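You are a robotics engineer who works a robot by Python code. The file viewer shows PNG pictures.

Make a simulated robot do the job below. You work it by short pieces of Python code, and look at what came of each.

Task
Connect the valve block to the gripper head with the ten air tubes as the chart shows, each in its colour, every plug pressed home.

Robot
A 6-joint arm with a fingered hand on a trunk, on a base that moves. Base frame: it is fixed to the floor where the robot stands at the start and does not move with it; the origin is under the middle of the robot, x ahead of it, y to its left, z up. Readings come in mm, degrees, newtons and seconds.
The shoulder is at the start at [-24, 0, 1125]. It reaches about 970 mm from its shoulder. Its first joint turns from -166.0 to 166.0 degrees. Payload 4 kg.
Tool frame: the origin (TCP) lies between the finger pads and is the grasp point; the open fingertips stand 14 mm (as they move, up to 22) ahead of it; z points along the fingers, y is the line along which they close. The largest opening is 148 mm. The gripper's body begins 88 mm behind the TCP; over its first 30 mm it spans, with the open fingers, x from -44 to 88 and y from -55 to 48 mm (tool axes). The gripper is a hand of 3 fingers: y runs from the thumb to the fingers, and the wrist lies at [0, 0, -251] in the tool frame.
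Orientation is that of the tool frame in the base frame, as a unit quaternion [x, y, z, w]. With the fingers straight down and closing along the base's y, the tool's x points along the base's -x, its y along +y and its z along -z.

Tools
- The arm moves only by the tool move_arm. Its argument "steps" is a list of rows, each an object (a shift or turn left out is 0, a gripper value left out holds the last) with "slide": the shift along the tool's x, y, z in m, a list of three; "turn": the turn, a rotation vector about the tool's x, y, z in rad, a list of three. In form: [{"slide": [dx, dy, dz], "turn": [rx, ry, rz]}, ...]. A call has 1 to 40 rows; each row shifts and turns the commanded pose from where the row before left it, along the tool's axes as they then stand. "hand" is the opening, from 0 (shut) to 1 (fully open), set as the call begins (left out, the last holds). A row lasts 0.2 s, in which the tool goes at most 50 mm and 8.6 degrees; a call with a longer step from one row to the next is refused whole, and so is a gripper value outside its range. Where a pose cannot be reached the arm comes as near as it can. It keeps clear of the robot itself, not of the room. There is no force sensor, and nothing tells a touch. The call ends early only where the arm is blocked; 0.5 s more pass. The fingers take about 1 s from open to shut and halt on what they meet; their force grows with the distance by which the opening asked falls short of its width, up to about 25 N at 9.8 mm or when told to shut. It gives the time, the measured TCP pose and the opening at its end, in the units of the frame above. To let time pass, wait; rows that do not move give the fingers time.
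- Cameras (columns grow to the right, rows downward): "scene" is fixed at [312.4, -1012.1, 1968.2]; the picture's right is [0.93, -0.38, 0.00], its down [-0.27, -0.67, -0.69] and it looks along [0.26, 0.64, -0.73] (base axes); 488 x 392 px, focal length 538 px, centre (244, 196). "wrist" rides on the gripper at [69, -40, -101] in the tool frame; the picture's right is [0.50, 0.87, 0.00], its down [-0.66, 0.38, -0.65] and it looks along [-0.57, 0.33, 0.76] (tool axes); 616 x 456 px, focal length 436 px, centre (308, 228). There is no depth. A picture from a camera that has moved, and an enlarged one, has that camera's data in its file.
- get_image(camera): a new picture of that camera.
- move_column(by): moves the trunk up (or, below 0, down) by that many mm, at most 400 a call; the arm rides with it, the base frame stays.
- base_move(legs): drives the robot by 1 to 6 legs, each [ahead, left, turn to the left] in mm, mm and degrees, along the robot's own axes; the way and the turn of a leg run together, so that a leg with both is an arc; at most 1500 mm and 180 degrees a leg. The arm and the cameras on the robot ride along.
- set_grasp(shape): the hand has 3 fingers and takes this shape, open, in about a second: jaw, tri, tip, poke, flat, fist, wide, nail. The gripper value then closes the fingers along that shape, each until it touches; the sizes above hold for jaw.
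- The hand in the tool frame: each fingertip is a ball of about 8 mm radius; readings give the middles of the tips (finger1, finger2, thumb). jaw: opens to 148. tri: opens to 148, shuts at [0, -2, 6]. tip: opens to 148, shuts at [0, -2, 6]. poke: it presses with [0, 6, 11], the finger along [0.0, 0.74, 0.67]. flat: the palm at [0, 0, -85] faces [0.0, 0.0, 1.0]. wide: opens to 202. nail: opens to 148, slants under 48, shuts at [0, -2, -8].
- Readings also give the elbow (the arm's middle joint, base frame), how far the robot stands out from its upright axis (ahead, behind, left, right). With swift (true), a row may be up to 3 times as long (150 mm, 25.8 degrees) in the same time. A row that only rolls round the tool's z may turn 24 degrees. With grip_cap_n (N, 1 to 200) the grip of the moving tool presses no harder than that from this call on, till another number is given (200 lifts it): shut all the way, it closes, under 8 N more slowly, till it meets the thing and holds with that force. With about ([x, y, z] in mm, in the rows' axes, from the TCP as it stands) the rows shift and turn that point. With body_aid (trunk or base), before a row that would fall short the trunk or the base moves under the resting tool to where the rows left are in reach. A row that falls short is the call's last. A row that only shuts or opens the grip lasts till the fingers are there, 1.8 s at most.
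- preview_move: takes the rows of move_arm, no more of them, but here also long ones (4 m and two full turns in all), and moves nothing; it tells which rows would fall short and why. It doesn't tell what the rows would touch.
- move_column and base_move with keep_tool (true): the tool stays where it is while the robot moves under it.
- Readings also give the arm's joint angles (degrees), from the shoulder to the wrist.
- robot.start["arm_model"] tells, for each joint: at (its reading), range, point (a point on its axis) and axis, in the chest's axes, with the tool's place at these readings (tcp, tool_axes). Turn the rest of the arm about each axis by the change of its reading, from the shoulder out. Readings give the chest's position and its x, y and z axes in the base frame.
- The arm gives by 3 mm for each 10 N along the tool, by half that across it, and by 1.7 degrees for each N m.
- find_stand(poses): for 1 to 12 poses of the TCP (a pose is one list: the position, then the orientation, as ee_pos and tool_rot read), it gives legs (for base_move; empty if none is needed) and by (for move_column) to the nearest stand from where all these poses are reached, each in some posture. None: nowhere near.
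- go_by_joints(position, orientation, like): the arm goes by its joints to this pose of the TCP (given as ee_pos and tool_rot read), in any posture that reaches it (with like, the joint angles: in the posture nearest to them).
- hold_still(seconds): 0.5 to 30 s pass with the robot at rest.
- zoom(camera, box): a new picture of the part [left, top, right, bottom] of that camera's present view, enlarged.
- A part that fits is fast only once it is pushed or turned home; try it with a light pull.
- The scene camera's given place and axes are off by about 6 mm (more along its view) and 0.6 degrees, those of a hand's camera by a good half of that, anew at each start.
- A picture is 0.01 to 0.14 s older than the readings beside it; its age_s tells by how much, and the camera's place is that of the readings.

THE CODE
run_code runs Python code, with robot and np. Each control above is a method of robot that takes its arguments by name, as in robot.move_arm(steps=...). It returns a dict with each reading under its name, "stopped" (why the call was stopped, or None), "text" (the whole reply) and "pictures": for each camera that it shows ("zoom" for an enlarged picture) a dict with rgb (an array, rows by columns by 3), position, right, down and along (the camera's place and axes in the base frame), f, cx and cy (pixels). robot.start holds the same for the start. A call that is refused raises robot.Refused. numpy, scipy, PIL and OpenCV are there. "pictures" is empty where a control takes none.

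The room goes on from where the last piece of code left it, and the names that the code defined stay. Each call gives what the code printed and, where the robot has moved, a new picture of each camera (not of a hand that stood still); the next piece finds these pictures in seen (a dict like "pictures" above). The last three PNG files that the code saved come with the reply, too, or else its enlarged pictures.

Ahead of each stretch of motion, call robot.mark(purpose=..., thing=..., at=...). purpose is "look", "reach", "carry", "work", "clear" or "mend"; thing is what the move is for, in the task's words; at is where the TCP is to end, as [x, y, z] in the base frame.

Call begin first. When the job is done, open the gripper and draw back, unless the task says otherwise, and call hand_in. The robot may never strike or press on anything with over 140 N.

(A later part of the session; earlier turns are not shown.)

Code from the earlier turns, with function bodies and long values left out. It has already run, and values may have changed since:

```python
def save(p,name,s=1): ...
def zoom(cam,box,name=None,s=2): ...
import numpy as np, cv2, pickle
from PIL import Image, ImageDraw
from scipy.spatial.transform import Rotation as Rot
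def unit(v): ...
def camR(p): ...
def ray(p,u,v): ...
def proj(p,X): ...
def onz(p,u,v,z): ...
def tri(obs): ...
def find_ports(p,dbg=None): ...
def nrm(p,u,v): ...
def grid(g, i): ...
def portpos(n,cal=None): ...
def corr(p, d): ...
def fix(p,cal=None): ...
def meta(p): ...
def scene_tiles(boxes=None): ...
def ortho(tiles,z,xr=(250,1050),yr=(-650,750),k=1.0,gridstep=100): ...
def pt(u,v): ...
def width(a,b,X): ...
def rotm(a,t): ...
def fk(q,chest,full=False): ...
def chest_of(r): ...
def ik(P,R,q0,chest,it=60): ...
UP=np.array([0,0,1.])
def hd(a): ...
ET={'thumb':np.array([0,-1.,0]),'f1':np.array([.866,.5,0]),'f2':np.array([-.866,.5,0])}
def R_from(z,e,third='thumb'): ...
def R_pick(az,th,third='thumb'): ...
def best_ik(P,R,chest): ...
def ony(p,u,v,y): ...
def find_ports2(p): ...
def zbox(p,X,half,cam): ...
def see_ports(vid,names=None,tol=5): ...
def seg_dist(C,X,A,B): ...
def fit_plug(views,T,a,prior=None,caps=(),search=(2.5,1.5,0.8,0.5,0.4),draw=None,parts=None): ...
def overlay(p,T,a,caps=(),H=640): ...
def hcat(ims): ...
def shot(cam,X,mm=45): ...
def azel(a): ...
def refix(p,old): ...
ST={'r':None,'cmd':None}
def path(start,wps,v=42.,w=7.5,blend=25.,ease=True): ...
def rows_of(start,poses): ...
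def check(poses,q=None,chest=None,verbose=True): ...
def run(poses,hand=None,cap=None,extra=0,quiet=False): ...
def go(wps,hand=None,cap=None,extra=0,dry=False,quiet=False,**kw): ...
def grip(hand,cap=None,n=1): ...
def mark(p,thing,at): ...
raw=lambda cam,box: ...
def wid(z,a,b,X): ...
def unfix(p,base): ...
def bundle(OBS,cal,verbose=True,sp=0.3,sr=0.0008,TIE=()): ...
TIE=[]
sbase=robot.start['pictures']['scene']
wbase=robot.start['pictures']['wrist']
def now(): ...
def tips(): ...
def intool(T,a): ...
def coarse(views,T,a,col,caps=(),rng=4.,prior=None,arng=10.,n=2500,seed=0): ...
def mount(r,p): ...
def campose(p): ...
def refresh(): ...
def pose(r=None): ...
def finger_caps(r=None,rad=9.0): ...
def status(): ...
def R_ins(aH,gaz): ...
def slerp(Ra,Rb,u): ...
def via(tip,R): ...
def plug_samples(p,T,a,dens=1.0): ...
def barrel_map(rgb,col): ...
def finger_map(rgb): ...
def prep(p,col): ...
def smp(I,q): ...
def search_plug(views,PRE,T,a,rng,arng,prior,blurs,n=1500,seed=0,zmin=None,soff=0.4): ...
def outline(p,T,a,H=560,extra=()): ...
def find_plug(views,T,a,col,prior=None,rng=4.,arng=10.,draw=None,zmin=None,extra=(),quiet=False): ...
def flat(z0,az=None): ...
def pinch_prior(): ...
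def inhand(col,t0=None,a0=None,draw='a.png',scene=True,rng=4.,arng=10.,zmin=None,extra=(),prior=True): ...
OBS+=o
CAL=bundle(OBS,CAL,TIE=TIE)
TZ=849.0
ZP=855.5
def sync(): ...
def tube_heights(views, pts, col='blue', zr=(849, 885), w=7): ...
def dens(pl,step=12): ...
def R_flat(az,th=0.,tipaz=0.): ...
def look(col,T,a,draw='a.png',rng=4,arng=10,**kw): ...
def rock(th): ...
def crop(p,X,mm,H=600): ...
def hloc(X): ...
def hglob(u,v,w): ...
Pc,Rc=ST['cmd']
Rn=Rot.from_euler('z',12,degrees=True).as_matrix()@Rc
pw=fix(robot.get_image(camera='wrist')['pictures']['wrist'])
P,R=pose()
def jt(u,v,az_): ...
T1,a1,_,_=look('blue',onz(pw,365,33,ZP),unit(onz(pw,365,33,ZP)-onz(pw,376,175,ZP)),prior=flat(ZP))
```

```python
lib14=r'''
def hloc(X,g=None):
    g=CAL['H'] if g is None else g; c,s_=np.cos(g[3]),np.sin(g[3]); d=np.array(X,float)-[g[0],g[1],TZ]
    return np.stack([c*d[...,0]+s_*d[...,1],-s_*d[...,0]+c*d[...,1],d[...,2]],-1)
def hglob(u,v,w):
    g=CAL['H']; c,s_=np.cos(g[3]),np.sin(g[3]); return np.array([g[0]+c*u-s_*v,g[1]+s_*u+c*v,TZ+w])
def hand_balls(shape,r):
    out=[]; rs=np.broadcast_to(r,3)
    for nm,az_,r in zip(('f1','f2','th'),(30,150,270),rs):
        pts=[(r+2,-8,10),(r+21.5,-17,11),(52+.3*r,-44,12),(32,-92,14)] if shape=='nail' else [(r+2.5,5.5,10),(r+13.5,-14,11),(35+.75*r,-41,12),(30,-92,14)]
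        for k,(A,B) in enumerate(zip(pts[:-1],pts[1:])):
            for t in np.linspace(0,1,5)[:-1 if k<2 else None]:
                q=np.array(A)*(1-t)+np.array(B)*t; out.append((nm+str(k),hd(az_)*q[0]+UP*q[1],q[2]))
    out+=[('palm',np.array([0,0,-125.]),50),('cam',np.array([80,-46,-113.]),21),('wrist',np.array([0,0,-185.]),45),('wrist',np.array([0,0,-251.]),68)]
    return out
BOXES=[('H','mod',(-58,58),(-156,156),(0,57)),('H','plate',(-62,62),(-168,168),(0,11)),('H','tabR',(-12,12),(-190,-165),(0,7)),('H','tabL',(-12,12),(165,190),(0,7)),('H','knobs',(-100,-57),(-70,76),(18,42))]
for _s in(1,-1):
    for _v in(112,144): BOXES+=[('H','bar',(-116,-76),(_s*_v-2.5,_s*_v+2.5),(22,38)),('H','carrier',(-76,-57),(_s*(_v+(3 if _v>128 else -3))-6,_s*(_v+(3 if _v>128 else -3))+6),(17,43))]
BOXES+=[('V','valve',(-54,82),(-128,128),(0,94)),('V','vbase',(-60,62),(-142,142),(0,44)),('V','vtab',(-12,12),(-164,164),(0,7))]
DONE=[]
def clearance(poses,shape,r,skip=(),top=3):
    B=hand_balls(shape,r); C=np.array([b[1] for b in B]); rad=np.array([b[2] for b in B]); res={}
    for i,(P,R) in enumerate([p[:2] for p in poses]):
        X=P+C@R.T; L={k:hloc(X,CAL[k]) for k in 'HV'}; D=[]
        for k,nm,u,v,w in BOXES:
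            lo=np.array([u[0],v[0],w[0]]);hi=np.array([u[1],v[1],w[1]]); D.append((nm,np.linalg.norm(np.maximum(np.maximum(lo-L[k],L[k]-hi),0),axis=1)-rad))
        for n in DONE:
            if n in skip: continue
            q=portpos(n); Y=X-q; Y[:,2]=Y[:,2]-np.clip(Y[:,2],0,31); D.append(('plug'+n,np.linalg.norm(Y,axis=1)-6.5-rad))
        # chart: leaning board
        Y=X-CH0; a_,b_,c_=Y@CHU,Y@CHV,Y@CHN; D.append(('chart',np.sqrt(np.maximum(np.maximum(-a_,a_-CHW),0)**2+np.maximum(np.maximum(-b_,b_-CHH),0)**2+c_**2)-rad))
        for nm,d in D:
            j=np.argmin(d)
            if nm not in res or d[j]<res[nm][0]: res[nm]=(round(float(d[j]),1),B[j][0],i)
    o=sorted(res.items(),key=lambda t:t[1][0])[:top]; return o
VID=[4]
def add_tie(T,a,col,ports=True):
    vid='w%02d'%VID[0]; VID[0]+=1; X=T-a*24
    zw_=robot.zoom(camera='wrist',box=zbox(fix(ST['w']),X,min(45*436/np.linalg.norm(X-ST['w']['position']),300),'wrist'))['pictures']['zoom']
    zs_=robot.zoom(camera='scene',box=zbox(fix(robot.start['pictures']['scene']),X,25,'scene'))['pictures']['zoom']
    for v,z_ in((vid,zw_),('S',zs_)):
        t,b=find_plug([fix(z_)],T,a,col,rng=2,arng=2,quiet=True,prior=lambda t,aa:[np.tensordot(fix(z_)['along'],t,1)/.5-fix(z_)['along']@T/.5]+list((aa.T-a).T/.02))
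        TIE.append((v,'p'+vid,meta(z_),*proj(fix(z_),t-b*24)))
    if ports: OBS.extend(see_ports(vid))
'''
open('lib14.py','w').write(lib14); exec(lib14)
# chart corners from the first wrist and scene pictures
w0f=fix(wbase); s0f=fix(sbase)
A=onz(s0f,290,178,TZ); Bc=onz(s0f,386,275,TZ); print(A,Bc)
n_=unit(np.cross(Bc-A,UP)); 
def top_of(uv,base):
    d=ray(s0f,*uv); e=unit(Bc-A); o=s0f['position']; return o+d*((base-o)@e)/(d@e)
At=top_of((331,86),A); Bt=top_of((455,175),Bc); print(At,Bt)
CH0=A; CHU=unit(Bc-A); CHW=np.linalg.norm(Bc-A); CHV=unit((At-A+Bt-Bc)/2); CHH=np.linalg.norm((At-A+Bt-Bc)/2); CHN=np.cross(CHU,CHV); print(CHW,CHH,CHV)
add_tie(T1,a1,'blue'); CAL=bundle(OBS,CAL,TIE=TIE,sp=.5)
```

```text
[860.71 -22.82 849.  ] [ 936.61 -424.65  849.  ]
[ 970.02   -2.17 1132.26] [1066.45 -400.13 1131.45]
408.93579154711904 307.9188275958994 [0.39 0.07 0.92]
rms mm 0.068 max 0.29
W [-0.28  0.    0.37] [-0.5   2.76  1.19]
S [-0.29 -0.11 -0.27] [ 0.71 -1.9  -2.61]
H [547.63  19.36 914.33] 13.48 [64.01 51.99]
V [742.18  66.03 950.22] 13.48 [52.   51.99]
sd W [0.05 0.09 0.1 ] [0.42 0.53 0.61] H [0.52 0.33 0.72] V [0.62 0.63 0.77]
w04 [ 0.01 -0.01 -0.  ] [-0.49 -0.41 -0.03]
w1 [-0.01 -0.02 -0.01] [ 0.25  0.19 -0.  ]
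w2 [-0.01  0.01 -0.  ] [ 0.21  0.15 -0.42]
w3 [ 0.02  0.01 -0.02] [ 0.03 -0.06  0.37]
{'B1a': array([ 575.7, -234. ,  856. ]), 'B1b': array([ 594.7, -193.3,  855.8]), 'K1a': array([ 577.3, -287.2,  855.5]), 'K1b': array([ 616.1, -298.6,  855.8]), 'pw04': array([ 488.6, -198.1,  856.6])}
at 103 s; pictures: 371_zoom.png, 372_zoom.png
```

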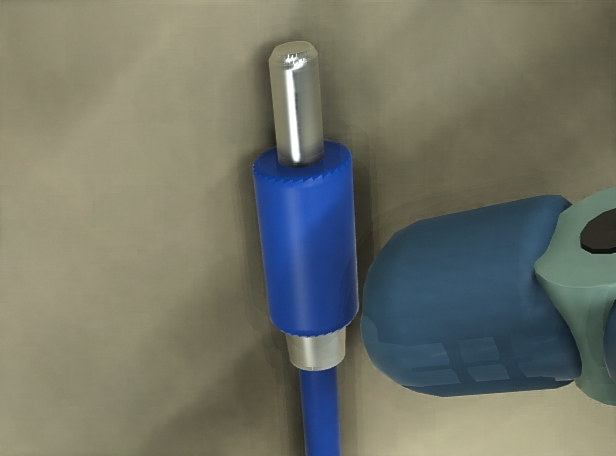

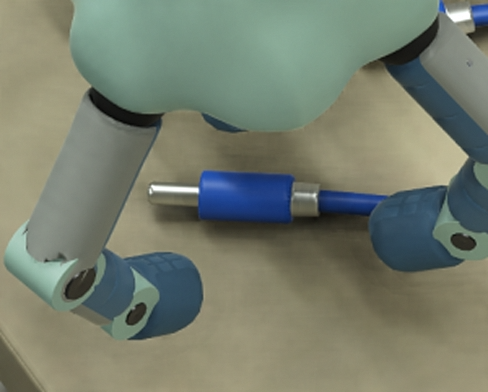

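```python
T1,a1=find_plug([shot('wrist',T1-a1*22),shot('scene',T1-a1*22,55)],T1,a1,'blue',prior=flat(855.8),rng=2,draw='a.png')
TZ=849.2; ZP=855.8
az=azel(a1)[0]; TA=300.; Rg=R_flat(az,0,TA); Q=T1-a1*30
Pg=Q-Rg@(hd(TA+90)*4.5); Pg[2]=TZ-0.8
print('pick',clearance([(Pg,Rg),(Pg+[0,0,15],Rg)],'nail',23))
def swivel_poses(piv,aT,side=-1,L=25.5,over=3.5,dmax=72,yaw=0.,tipaz=300.,shift=4.0):
    """piv: pivot in the tool frame; the pin goes under the outer bar's end; side -1: right bar"""
    hz=np.degrees(CAL['H'][3])-side*90+yaw; R=R_flat(hz,0,np.degrees(np.arctan2(aT[1],aT[0]))); h=hd(hz); eu=hd(np.degrees(CAL['H'][3]))
    E=hglob(-116+over,side*146.5,22); out=[]
    for D in np.radians(np.linspace(0,dmax,9)):
        a=h*np.cos(D)-UP*np.sin(D); n=h*np.sin(D)+UP*np.cos(D)
        out.append((E-L*a-2.9*n+eu*shift*(1-np.cos(D))/.66-R@piv,R))
    return out
piv=hd(30)*4+[0,0,-6.5]
for yaw in (0,15,30):
    sp=swivel_poses(piv,hd(300),yaw=yaw); print(yaw,clearance(sp,'nail',[17,14.5,14.5],top=4))
```

```text
plug [ 467.77 -187.89  856.15] (155.3, -0.3) scores [55.44 55.33 55.29] spread [0.05 0.1 ] off [-1.01  0.3 ]
pick [('carrier', (-6.3, 'f12', 0)), ('mod', (-0.9, 'f12', 0)), ('bar', (3.1, 'f12', 0))]
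0 [('bar', (-1.8, 'th0', 6)), ('carrier', (0.9, 'f10', 8)), ('mod', (1.3, 'f11', 8)), ('plate', (13.9, 'f11', 0))]
15 [('mod', (-10.6, 'f12', 0)), ('carrier', (-4.7, 'f11', 0)), ('bar', (-0.9, 'th0', 7)), ('plate', (10.4, 'f11', 0))]
30 [('mod', (-12.0, 'f12', 0)), ('carrier', (-11.4, 'f11', 0)), ('bar', (-4.3, 'f10', 3)), ('plate', (9.2, 'f11', 0))]
at 103 s; pictures: a.png
```

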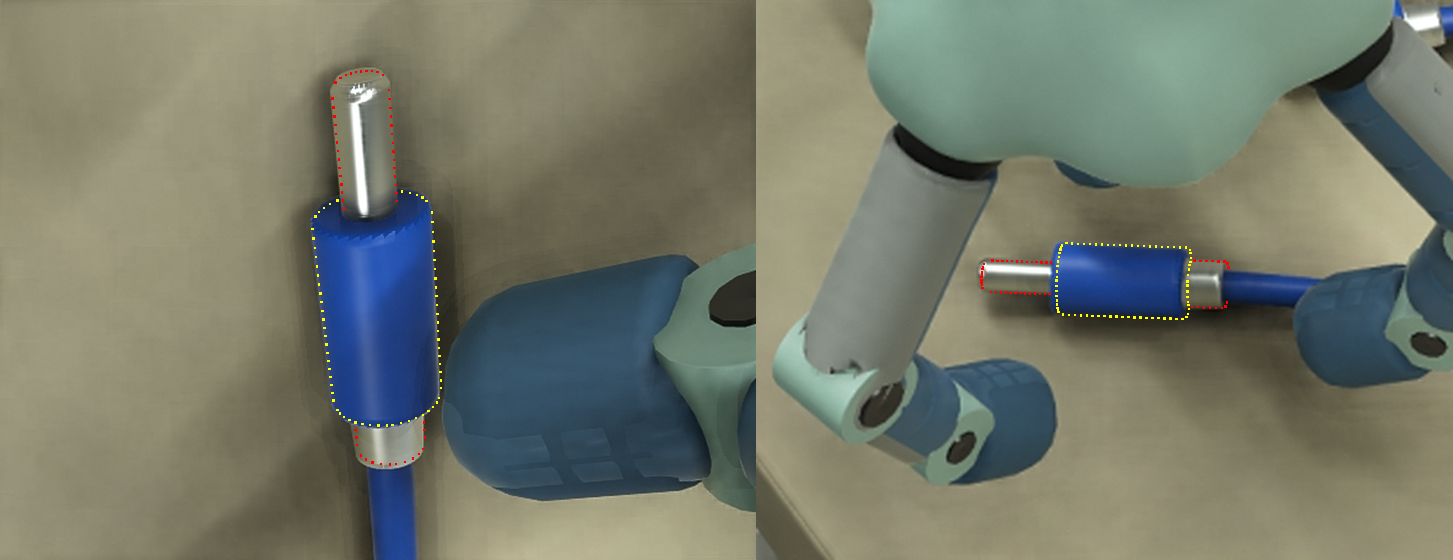

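```python
Pg=Q-Rg@(hd(TA+90)*12); Pg[2]=TZ-1.5
print('pick',clearance([(Pg,Rg),(Pg+[0,0,15],Rg)],'nail',27))
sync(); mark('mend','blue air tube',Pg)
go([(Pg+[0,0,22],Rg,15),(Pg+[0,0,16],Rg,8)],hand=0.255)
P,R=pose(); T2,a2,tH,aH=look('blue',T1,a1,prior=flat(ZP),rng=2); print('offset',(tH-aH*30)@hd(TA+90),(tH-aH*30)@hd(TA))
```

```text
pick [('carrier', (-1.4, 'f12', 0)), ('mod', (4.5, 'f12', 0)), ('bar', (6.0, 'f12', 0))]
rows 5 ik err 0.06 end [ 38.  23.   0. 134.  16.  18. -45.] min [ 38.  22.   0. 132.  13.  18. -64.] max [ 40.  23.   0. 134.  16.  21. -45.] step 7.0
t 104.7 P [ 491.98 -211.13  863.  ] dP [ 1.96  0.18 -0.7 ] dR [-0.29 -0.09  0.08] w 37.6 tips [[22.2, 13.9, -8.6], [-23.3, 12.7, -7.9], [0.3, -26.8, -8.3]] q [ 38.  23.   0. 133.  15.  18. -44.]
plug [ 467.72 -188.21  855.86] (155.5, -0.5) scores [60.33 60.26 60.03] spread [0.16 0.12] off [-1.01 -0.02]
tool: tip [ 25.13 -22.02   6.99] dir [ 0.5  -0.87  0.  ] phi 89.7 az -60.1
   f1 s 32.7 off [ 13.35   7.58 -15.43] 21.8
   f2 s 54.3 off [-21.38 -12.36 -14.63] 28.7
   th s 8.3 off [-20.7  -11.98 -15.25] 28.4
offset 10.817484361743224 1.6308793808277708
at 105 s; pictures: scene, wrist, a.png
```

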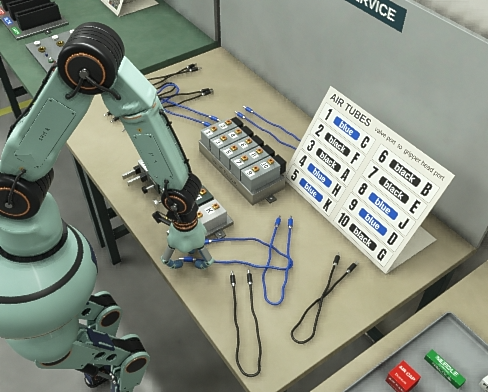

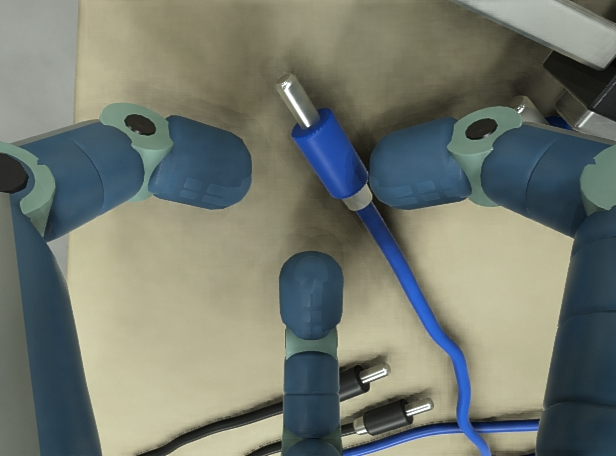

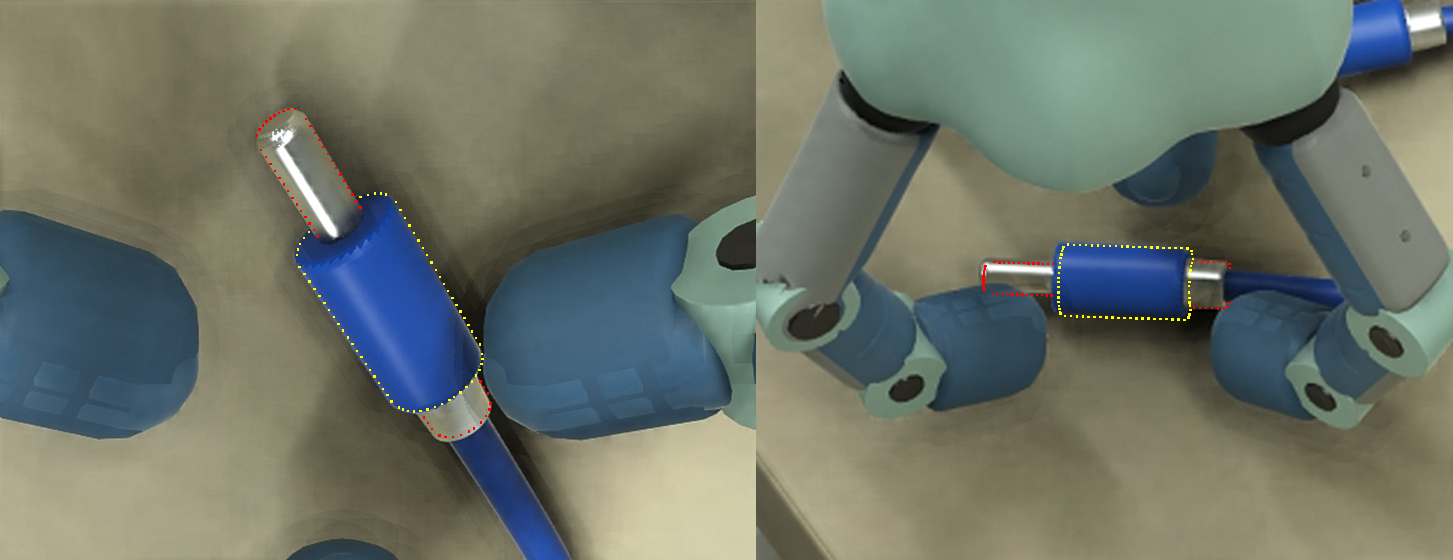

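```python
Pc,Rc=ST['cmd']
go([(Pc+hd(az)*2.2-Rg@hd(TA+90)*0.8+[0,0,-17.5],Rc,8)]); print(tips())
grip(0.0,cap=5,n=1); print(tips())
Pc,Rc=ST['cmd']
mark('carry','blue air tube',hglob(-116,-175,11))
go([(Pc+[0,0,13],Rc,7)])
P,R=pose(); T2,a2,tH,aH=look('blue',P+R@(hd(30)*4+hd(300)*29.5+[0,0,-6.5]),R@hd(300),rng=5)
```

```text
rows 4 ik err 0.02 end [ 38.  26.   0. 134.  19.  15. -48.] min [ 38.  23.   0. 133.  15.  15. -48.] max [ 38.  26.   0. 134.  19.  18. -44.] step 2.0
t 106.0 P [ 489.64 -211.97  848.2 ] dP [ 1.95 -0.85  2.  ] dR [ 0.22 -0.31 -0.21] w 38.8 tips [[23.0, 14.3, -9.6], [-22.9, 13.8, -9.2], [-0.2, -26.0, -9.1]] q [ 38.  26.   0. 134.  19.  16. -48.]
[[ 501.79 -187.83  857.96]
 [ 505.36 -233.59  857.4 ]
 [ 463.71 -214.51  857.15]]
t 106.7 P [ 488.   -210.81  848.23] dP [0.32 0.31 2.03] dR [ 0.04 -0.09  0.01] w 28.6 tips [[18.2, 10.9, -7.2], [-18.3, 9.9, -8.4], [-0.1, -22.7, -8.3]] q [ 38.  26.   0. 134.  18.  16. -47.]
[[ 497.16 -191.69  855.46]
 [ 499.54 -228.12  856.64]
 [ 465.4  -213.02  856.49]]
rows 4 ik err 0.06 end [ 38.  24.   0. 134.  17.  17. -46.] min [ 38.  24.   0. 134.  17.  15. -48.] max [ 38.  26.   0. 134.  18.  17. -46.] step 1.0
t 108.4 P [ 488.49 -209.76  856.7 ] dP [ 0.8   1.36 -2.5 ] dR [-0.03 -0.08  0.1 ] w 16.8 tips [[13.8, 8.1, -8.2], [-11.2, 6.0, -9.6], [0.1, -15.9, -9.3]] q [ 38.  24.   0. 134.  17.  17. -46.]
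plug [ 462.86 -192.51  861.17] (153.6, -5.5) scores [54.45 54.41 54.38] spread [0.07 0.09] off [-0.71 -0.02]
tool: tip [ 19.59 -23.88  -4.52] dir [ 0.53 -0.85  0.09] phi 84.6 az -58.2
   f1 s 30.4 off [10.19  6.23 -0.83] 12.0
   f2 s 41.9 off [-8.78 -5.58 -1.16] 10.5
   th s 17.4 off [-10.34  -6.76  -3.15] 12.7
at 108 s; pictures: scene, wrist, a.png
```

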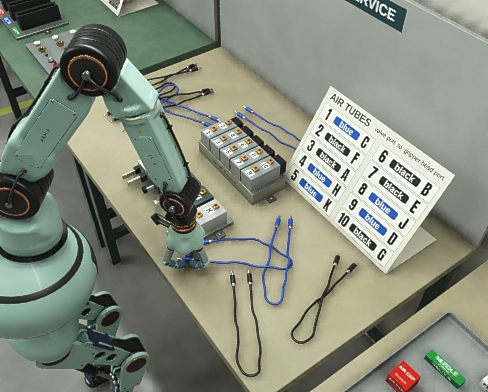

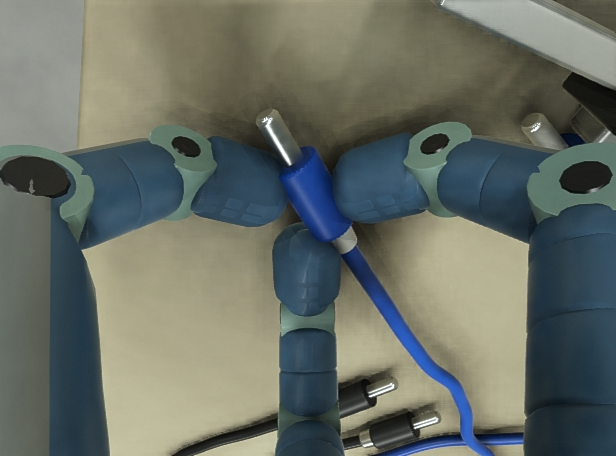

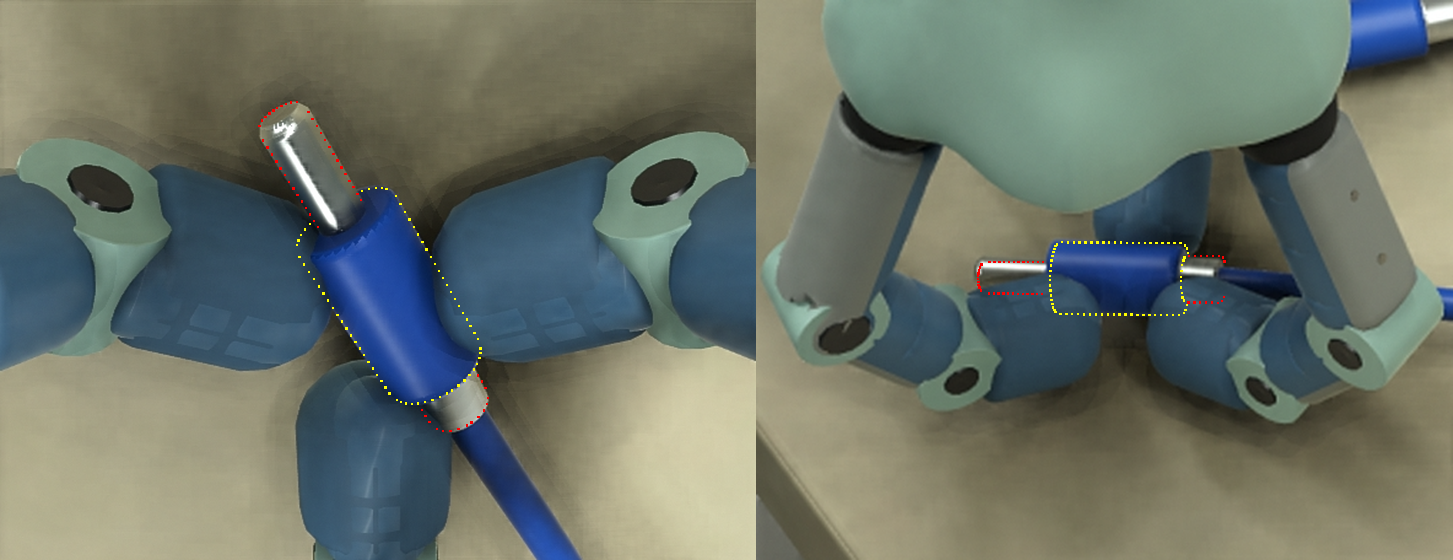

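```python
sync(); P,R=pose()
aT=unit([aH[0],aH[1],0]); piv=tH-aH*30.4
sp=swivel_poses(piv,aT); P0s,R0s=sp[0]; hv=hd(np.degrees(CAL['H'][3])+90); eu=hd(np.degrees(CAL['H'][3]))
wps=[(P0s-hv*16+[0,0,-3]-eu*2,R0s,12),(P0s+[0,0,-3],R0s,8)]
ps=path(ST['cmd'],wps,w=6); print(clearance(ps,'nail',[16,13,16]))
go(wps,w=6)
P,R=pose(); T2,a2,tH,aH=look('blue',P+R@tH,R@aH,rng=4)
print('tip',hloc(T2),'az',azel(a2))
def draw_pts(p,pts,H=560):
    k=H/p['rgb'].shape[0]; im=Image.fromarray(p['rgb']).resize((int(p['rgb'].shape[1]*k),H),Image.LANCZOS); d=ImageDraw.Draw(im)
    for A,B in pts:
        for t in np.linspace(0,1,12):
            q=proj(p,A*(1-t)+B*t)*k; d.rectangle([q[0]-.8,q[1]-.8,q[0]+.8,q[1]+.8],fill=(0,255,0))
    return im
def bar_edges(side):
    c=lambda u,v,w: hglob(u,side*v,w); return [(c(-116,146.5,22),c(-76,146.5,22)),(c(-116,146.5,38),c(-76,146.5,38)),(c(-116,141.5,38),c(-76,141.5,38)),(c(-116,146.5,22),c(-116,146.5,38)),(c(-116,141.5,22),c(-116,141.5,38)),(c(-116,141.5,38),c(-116,146.5,38))]
Xb=hglob(-110,-146,28)
hcat([draw_pts(shot('wrist',Xb,35),bar_edges(-1)),draw_pts(shot('scene',Xb,50),bar_edges(-1))]).save('b.png')
```

```text
[('carrier', (2.5, 'f12', 0)), ('mod', (2.6, 'f12', 11)), ('bar', (4.2, 'th0', 11))]
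rows 12 ik err 0.07 end [ 34.  22.   0. 139.  19.  13.   7.] min [ 34.  22.   0. 134.  17.  13. -46.] max [ 38.  24.   0. 139.  19.  17.   7.] step 6.0
t 111.2 P [ 473.93 -177.04  859.37] dP [-0.54 -1.62  1.44] dR [0.2  0.11 0.02] w 14.6 tips [[13.8, 8.1, -8.2], [-9.9, 4.4, -10.1], [0.0, -14.6, -8.9]] q [ 34.  22.   0. 138.  18.  14.   7.]
plug [ 469.4  -144.5   861.52] (105.3, -3.9) scores [-7.84 -7.95 -7.97] spread [0.05 0.11] off [0.03 0.1 ]
tool: tip [ 19.95 -26.11  -2.02] dir [ 0.5  -0.86  0.07] phi 85.8 az -60.0
   f1 s 33.1 off [10.35  5.67 -3.78] 12.4
   f2 s 41.8 off [-8.97 -5.61 -5.05] 11.7
   th s 20.4 off [-9.77 -6.1  -5.4 ] 12.7
tip [-114.27 -141.1    12.32] az (105.3, -3.9)
at 120 s; pictures: scene, wrist, a.png, b.png
```

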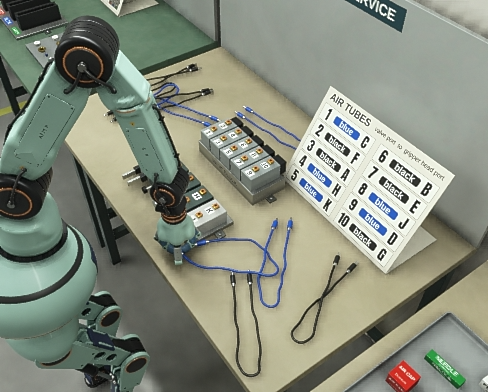

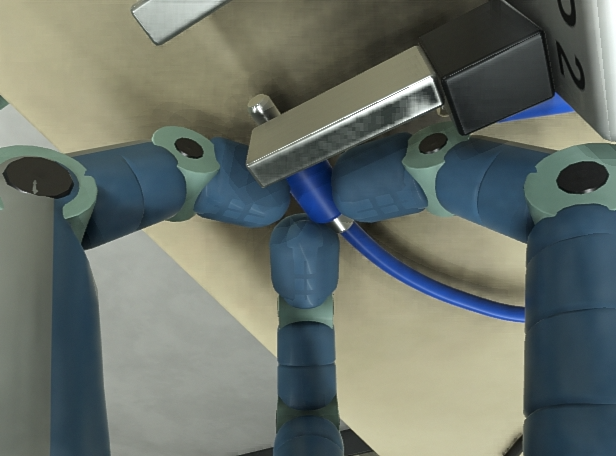

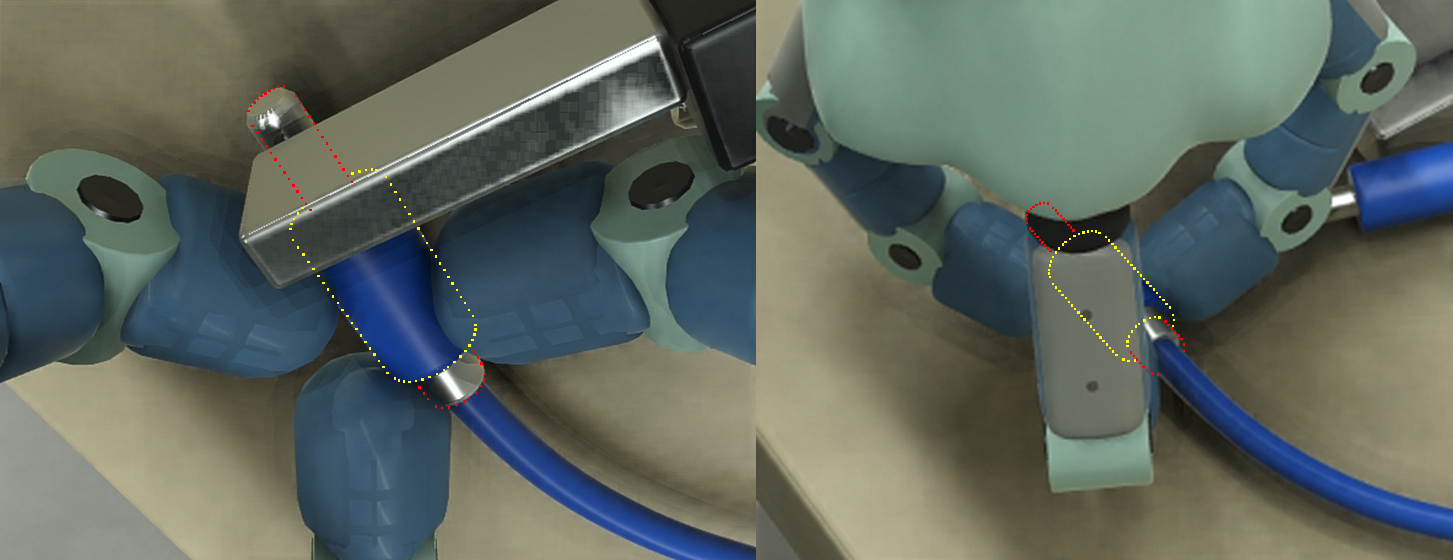

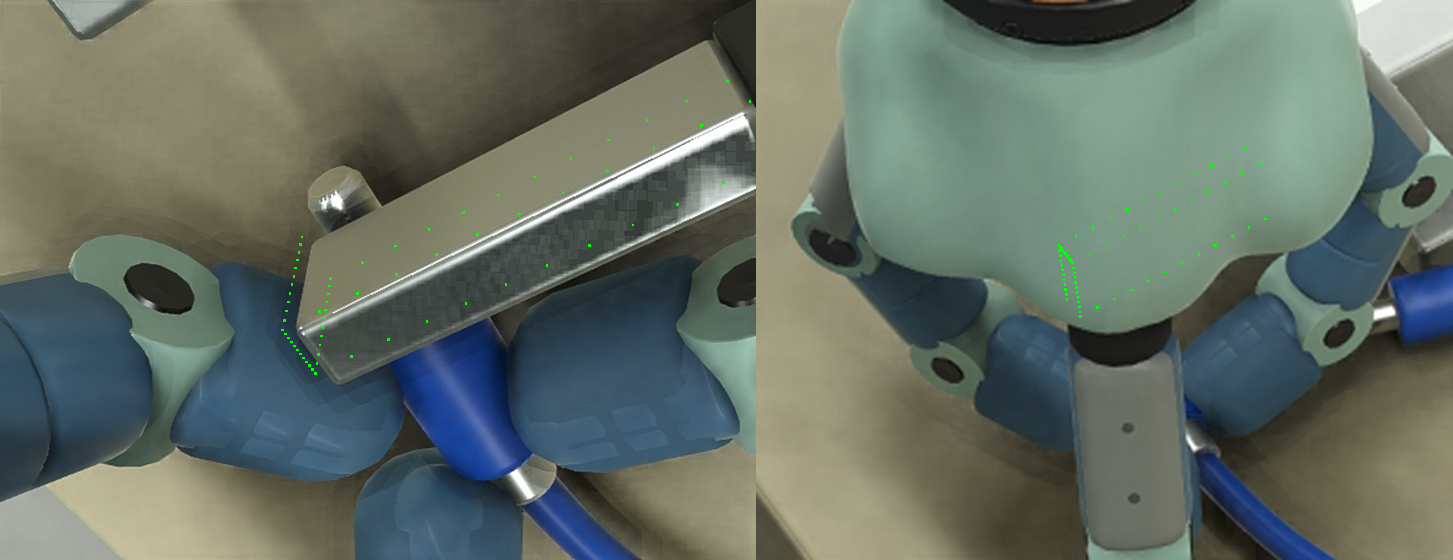

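```python
Pc,Rc=ST['cmd']; base=Pc+eu*3+[0,0,6.5]
wps=[(base,Rc,6)]
for D in np.radians(np.linspace(0,72,7))[1:]:
    wps.append((base+hv*(25.5*(1-np.cos(D))-2.9*np.sin(D))+UP*(25.5*np.sin(D)+2.9*(1-np.cos(D)))+eu*4*(1-np.cos(D))/.66,Rc,5))
mark('work','blue air tube',wps[-1][0])
go(wps)
P,R=pose(); X=P+R@np.array([0,0,0.]); vs=[shot('wrist',X,45),shot('scene',X,55)]; hcat(vs).save('a.png')
```

```text
rows 10 ik err 0.06 end [ 31.  16.   0. 139.  12.  19.  15.] min [ 31.  16.   0. 138.  12.  14.   7.] max [ 34.  22.   0. 139.  18.  19.  15.] step 1.0
t 123.1 P [ 477.15 -160.43  891.75] dP [-0.85 -1.15  1.06] dR [0.21 0.08 0.06] w 0.0 tips [[7.2, 3.3, -6.7], [-6.6, 3.3, -7.2], [0.2, -7.2, -8.1]] q [ 31.  16.   0. 139.  12.  20.  15.]
at 123 s; pictures: scene, wrist, a.png
```

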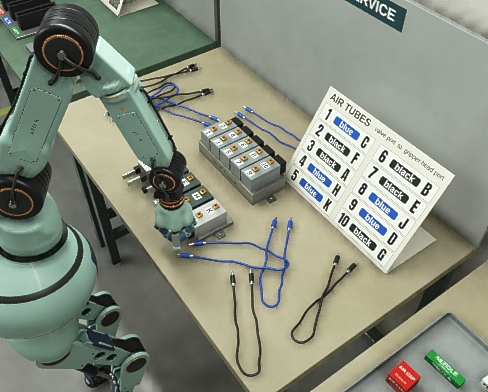

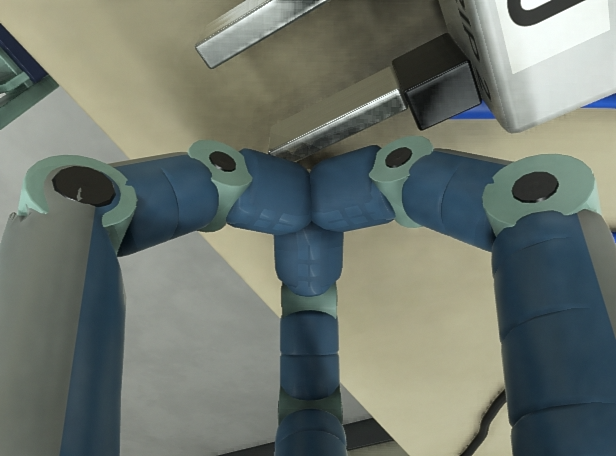

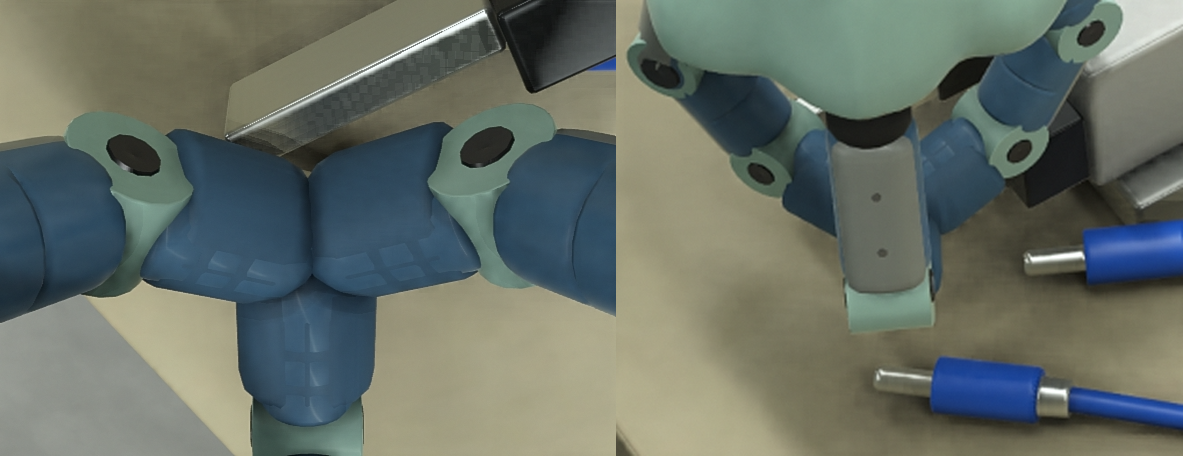

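```python
sv=shot('scene',np.array([490,-200,856.]),60)
def click(p,tip,back,H=None):
    k=1 if H is None else p['rgb'].shape[0]/H
    A=onz(p,tip[0]*k,tip[1]*k,ZP); B=onz(p,back[0]*k,back[1]*k,ZP); return A,unit(A-B)
A,a_=click(vs[1],(874-616,379),(1069-616,402),456)
T1,a1=find_plug([sv],A,a_,'blue',prior=flat(ZP),draw='a.png'); print(hloc(T1))
az=azel(a1)[0]; Pp=np.array([0,6.5,5.8])
for th in (58,52):
    Rg=R_pick(az,th); Q=T1-a1*31; Q[2]=TZ+6.5; Pg=Q-Rg@Pp
    print(th,Pg,clearance([(Pg,Rg),(Pg+[0,0,20],Rg)],'jaw',23),best_ik(Pg,Rg,chest_of(ST['r'])))
```

```text
plug [ 464.83 -171.14  855.52] (149.2, -0.6) scores [37.59 37.57 37.57] spread [0.02 0.04] off [ 0. -0.]
[-124.92 -165.94    6.32]
58 [ 492.73 -187.76  864.29] [('plate', (2.2, 'f11', 0)), ('tabR', (12.5, 'f12', 0)), ('carrier', (13.0, 'f10', 1))] (array([37.45, 55.17,  0.  , 87.73,  8.41, 89.35, -0.3 ]), np.float64(0.0008035566432759613))
52 [ 491.95 -187.3   864.39] [('plate', (2.1, 'f11', 0)), ('carrier', (13.2, 'f10', 1)), ('mod', (14.7, 'f11', 1))] (array([37.43, 50.99,  0.  , 92.78,  8.48, 82.49, -0.42]), np.float64(0.0009564050328491423))
at 123 s; pictures: a.png
```

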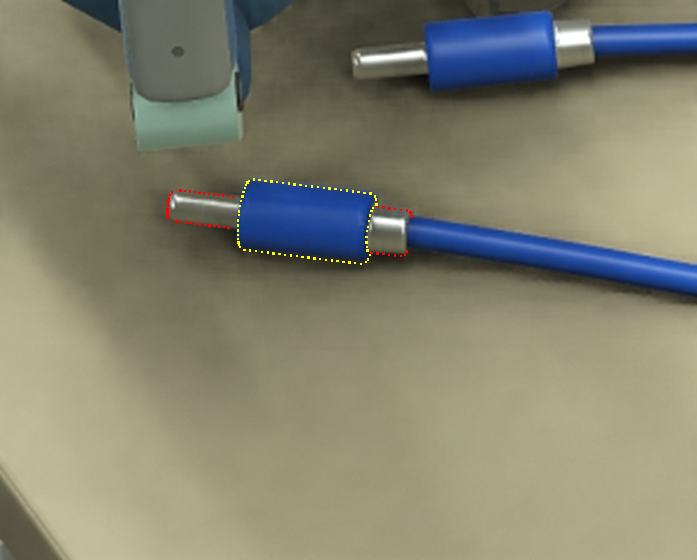

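```python
def locate(x,y,az,col,rng=4,arng=10,draw='a.png'):
    T=np.array([x,y,ZP]); sv=shot('scene',T-hd(az)*22,60); T,a=find_plug([sv],T,hd(az),col,prior=flat(ZP),draw=draw,rng=rng,arng=arng); return T,unit([a[0],a[1],0])
T1,a1=locate(581,-274,73,'black')
PP=np.array([0,6.5,5.8])
def pinch_pose(T,a,th=58,third='thumb',s=31.,zc=7.0):
    Rg=R_pick(azel(a)[0],th,third); Q=T-a*s; Q[2]=TZ+zc; return Q-Rg@(-ET[third]*6.5+UP*5.8),Rg
Pg,Rg=pinch_pose(T1,a1); print(Pg)
sync(); P,R=pose(); mark('reach','black air tube',Pg)
go([(P+[0,-15,30],R),(np.array([530,-250,975.]),slerp(R,Rg,.5))],hand=1.0,cap=200)
r=robot.set_grasp(shape='jaw'); ST['r']=r
go([(Pg+[0,0,60],Rg,12),(Pg+[0,0,18],Rg,12)],hand=0.2,extra=1)
T2,a2,tH,aH=look('black',T1,a1,prior=flat(ZP),rng=2,draw='b.png')
```

```text
plug [ 581.08 -273.47  855.53] (73.2, -0.5) scores [49.16 49.08 49.05] spread [0.02 0.03] off [ 0. -0.]
[ 571.71 -304.56  864.79]
rows 8 ik err 0.04 end [ 56.  26.   0. 109.  31.  66.  12.] min [ 31.  12.   0. 109.  12.  20.   7.] max [ 56.  26.   0. 139.  31.  66.  15.] step 8.0
t 125.2 P [ 530.28 -250.65  975.51] dP [ 0.28 -0.65  0.51] dR [-0.28 -0.18 -0.28] w 148.0 tips [[71.1, 40.8, 5.6], [-70.5, 41.2, 5.9], [0.1, -81.8, 5.4]] q [ 55.  26.   0. 109.  31.  66.  12.]
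rows 12 ik err 0.02 end [65. 56.  0. 88. 50. 84. 23.] min [55. 26.  0. 88. 31. 66. 12.] max [ 65.  56.   0. 109.  50.  85.  25.] step 4.0
t 128.8 P [ 571.72 -302.63  880.45] dP [ 0.01  1.93 -2.34] dR [-0.15 -0.23  0.03] w 27.4 tips [[17.6, 10.8, 6.0], [-17.8, 11.3, 6.2], [0.4, -22.2, 5.6]] q [65. 56.  0. 88. 50. 83. 23.]
plug [ 581.89 -274.08  855.34] (74.0, -0.7) scores [23.6  23.52 23.48] spread [0.04 0.05] off [-0.17 -0.09]
tool: tip [ 1.39  5.21 38.99] dir [-0.01 -0.52  0.85] phi 31.4 az -91.5
   f1 s 31.3 off [ 15.8  -10.7   -6.28] 20.1
   f2 s 30.9 off [-19.59 -10.    -6.41] 22.9
   th s 14.2 off [ -1.17 -34.81 -21.26] 40.8
at 129 s; pictures: scene, wrist, a.png, b.png
```

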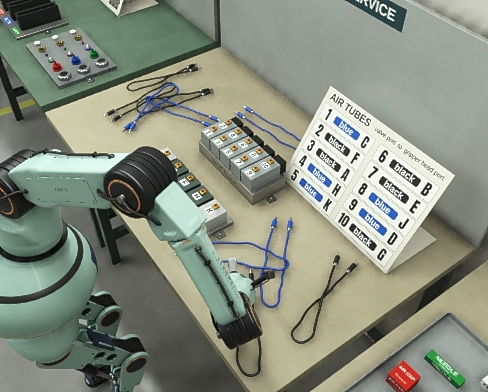

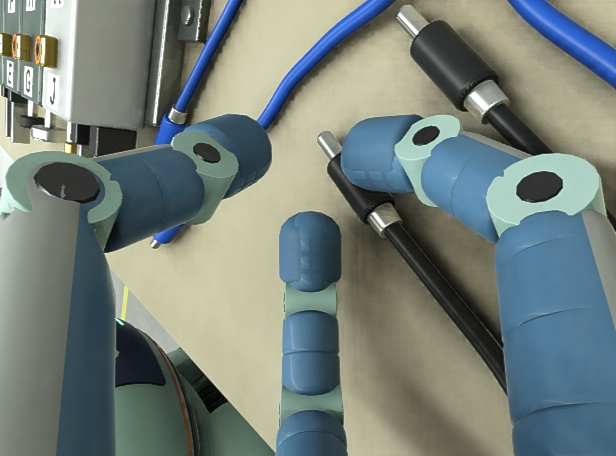

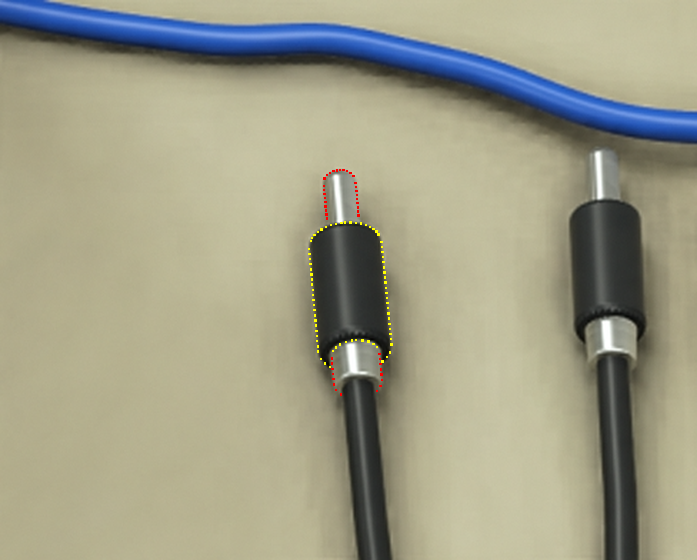

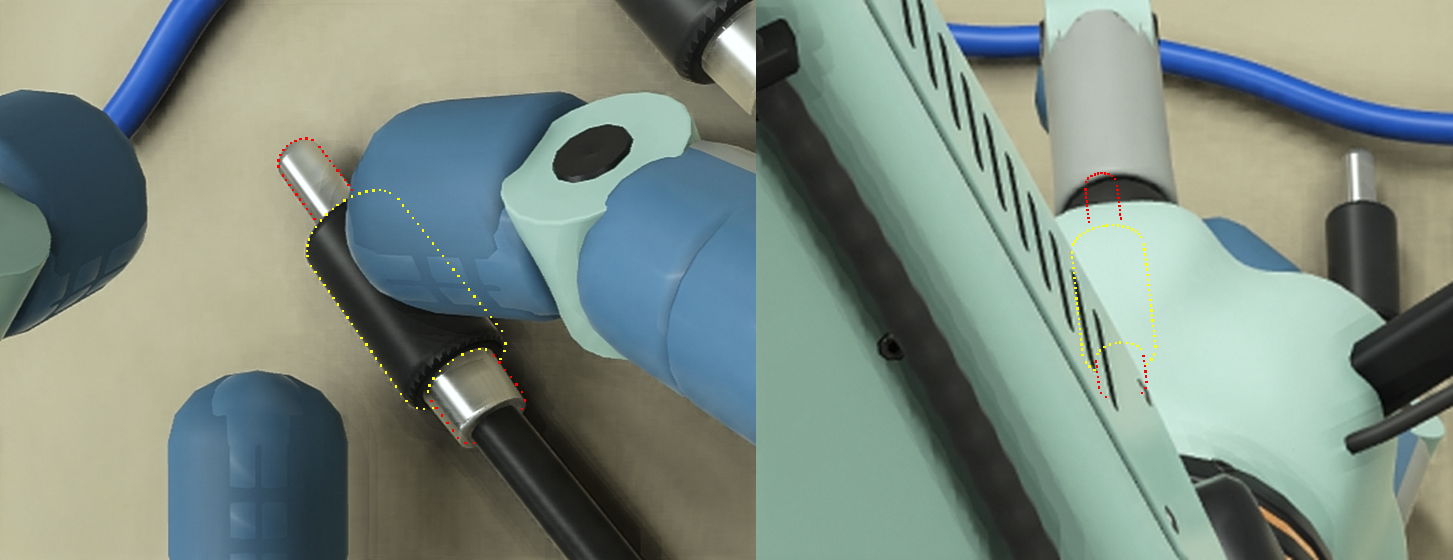

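```python
sync(); Pg,Rg=pinch_pose(T2,unit([a2[0],a2[1],0]),zc=6.3)
go([(Pg,Rg,7)]); print(tips())
grip(0.098,cap=3,n=2); print(tips())
Pc,Rc=ST['cmd']; mark('carry','black air tube',portpos('7')+[0,0,25])
go([(Pc+[0,0,22],Rc,8)])
tH,aH,vs=inhand('black',np.array([0,-8,33.5]),unit([0,-.53,.85]),scene=False)
```

```text
rows 4 ik err 0.05 end [64. 59.  0. 86. 49. 83. 22.] min [64. 56.  0. 86. 49. 83. 22.] max [65. 59.  0. 88. 50. 83. 23.] step 1.0
t 130.1 P [ 573.1  -306.76  866.97] dP [ 0.18 -1.47  2.88] dR [-0.14  0.13 -0.24] w 27.7 tips [[18.4, 8.0, 4.6], [-20.2, 7.5, 4.7], [-0.3, -22.9, 6.1]] q [64. 58.  0. 86. 50. 83. 23.]
[[ 590.65 -312.25  857.72]
 [ 553.69 -301.12  858.15]
 [ 577.69 -290.02  883.1 ]]
t 131.0 P [ 571.08 -306.4   865.51] dP [-1.85 -1.1   1.43] dR [-0.04  0.49 -0.25] w 18.1 tips [[11.9, 6.0, 4.3], [-13.8, 7.2, 3.6], [0.6, -13.4, 4.3]] q [64. 58.  0. 86. 50. 83. 23.]
[[ 582.57 -309.28  858.05]
 [ 557.55 -303.28  857.61]
 [ 574.74 -296.24  874.56]]
rows 5 ik err 0.05 end [65. 56.  0. 87. 49. 84. 23.] min [64. 56.  0. 86. 49. 83. 23.] max [65. 58.  0. 87. 50. 84. 23.] step 1.0
t 132.3 P [ 572.24 -307.07  887.38] dP [-0.68 -1.78  1.29] dR [-0.08  0.27 -0.34] w 18.1 tips [[11.9, 6.0, 4.3], [-14.4, 6.9, 3.8], [0.6, -13.4, 4.3]] q [65. 56.  0. 87. 49. 84. 24.]
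plug [ 580.23 -274.52  881.25] (75.8, 7.2) scores [18.79 18.74 18.73] spread [0.11 0.08] off [-0. -0.]
in hand: tip [ -1.47 -12.62  31.61] phi 39.3 side -2.1 pinch s 33.4 off [1.03 2.06 1.74] 2.9
at 132 s; pictures: scene, wrist, a.png
```

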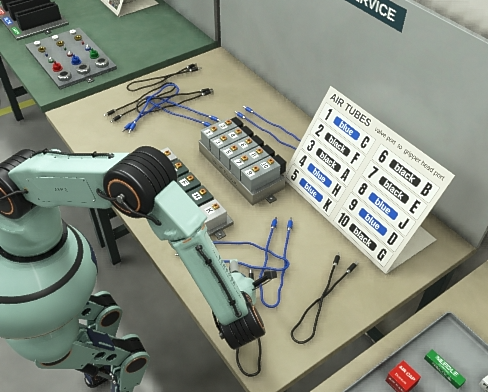

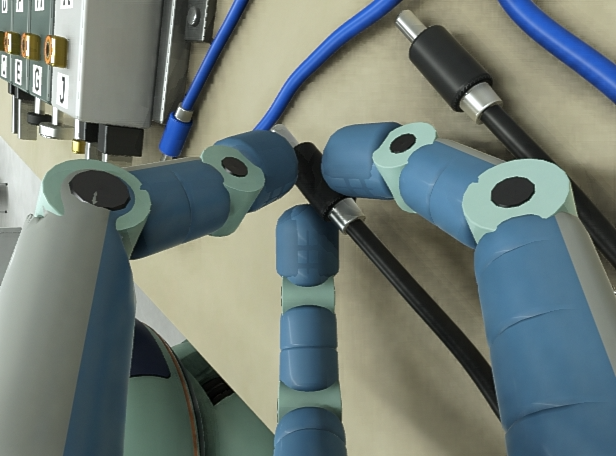

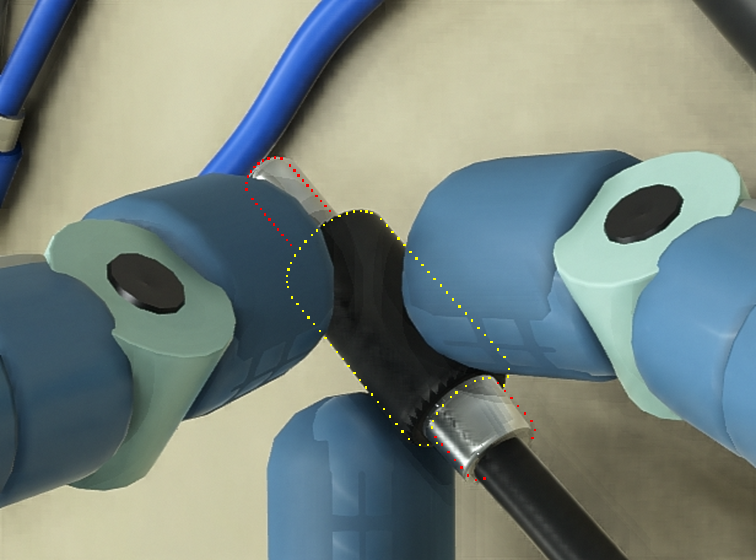

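```python
sync(); P,R=pose(); X7=portpos('7'); aG=unit([0,-np.sin(np.radians(42)),np.cos(np.radians(42))]); tH=np.array([-1.2,8.5,5.8])+aG*33
Ri=R_ins(aG,-95)
wps=[via([620,-200,945],slerp(R,Ri,.4)),via(X7+[-15,-40,35],slerp(R,Ri,.88)),via(X7+[0,0,15],Ri)+(20,)]
print(clearance(path(ST['cmd'],wps),'jaw',14))
go(wps,v=32,w=6.5)
P,R=pose(); X=P+R@(tH-aG*15); vs=[shot('wrist',X,45),shot('scene',X,55)]; hcat(vs).save('a.png')
```

```text
[('valve', (28.5, 'th0', 15)), ('mod', (69.4, 'th0', 7)), ('vbase', (78.5, 'th0', 15))]
rows 18 ik err 0.05 end [-10.  43.   0.  71. -38.  83. 132.] min [-10.  19.   0.  71. -38.  45.  24.] max [ 65.  56.   0. 108.  49.  84. 132.] step 14.0
t 136.2 P [ 728.79   20.   1000.62] dP [-2.31  0.55  3.77] dR [0.06 0.   0.18] w 13.5 tips [[12.4, 8.7, 6.0], [-12.6, 8.1, 5.4], [-0.7, -15.4, 6.5]] q [-10.  43.   0.  71. -38.  84. 131.]
at 136 s; pictures: scene, wrist, a.png
```

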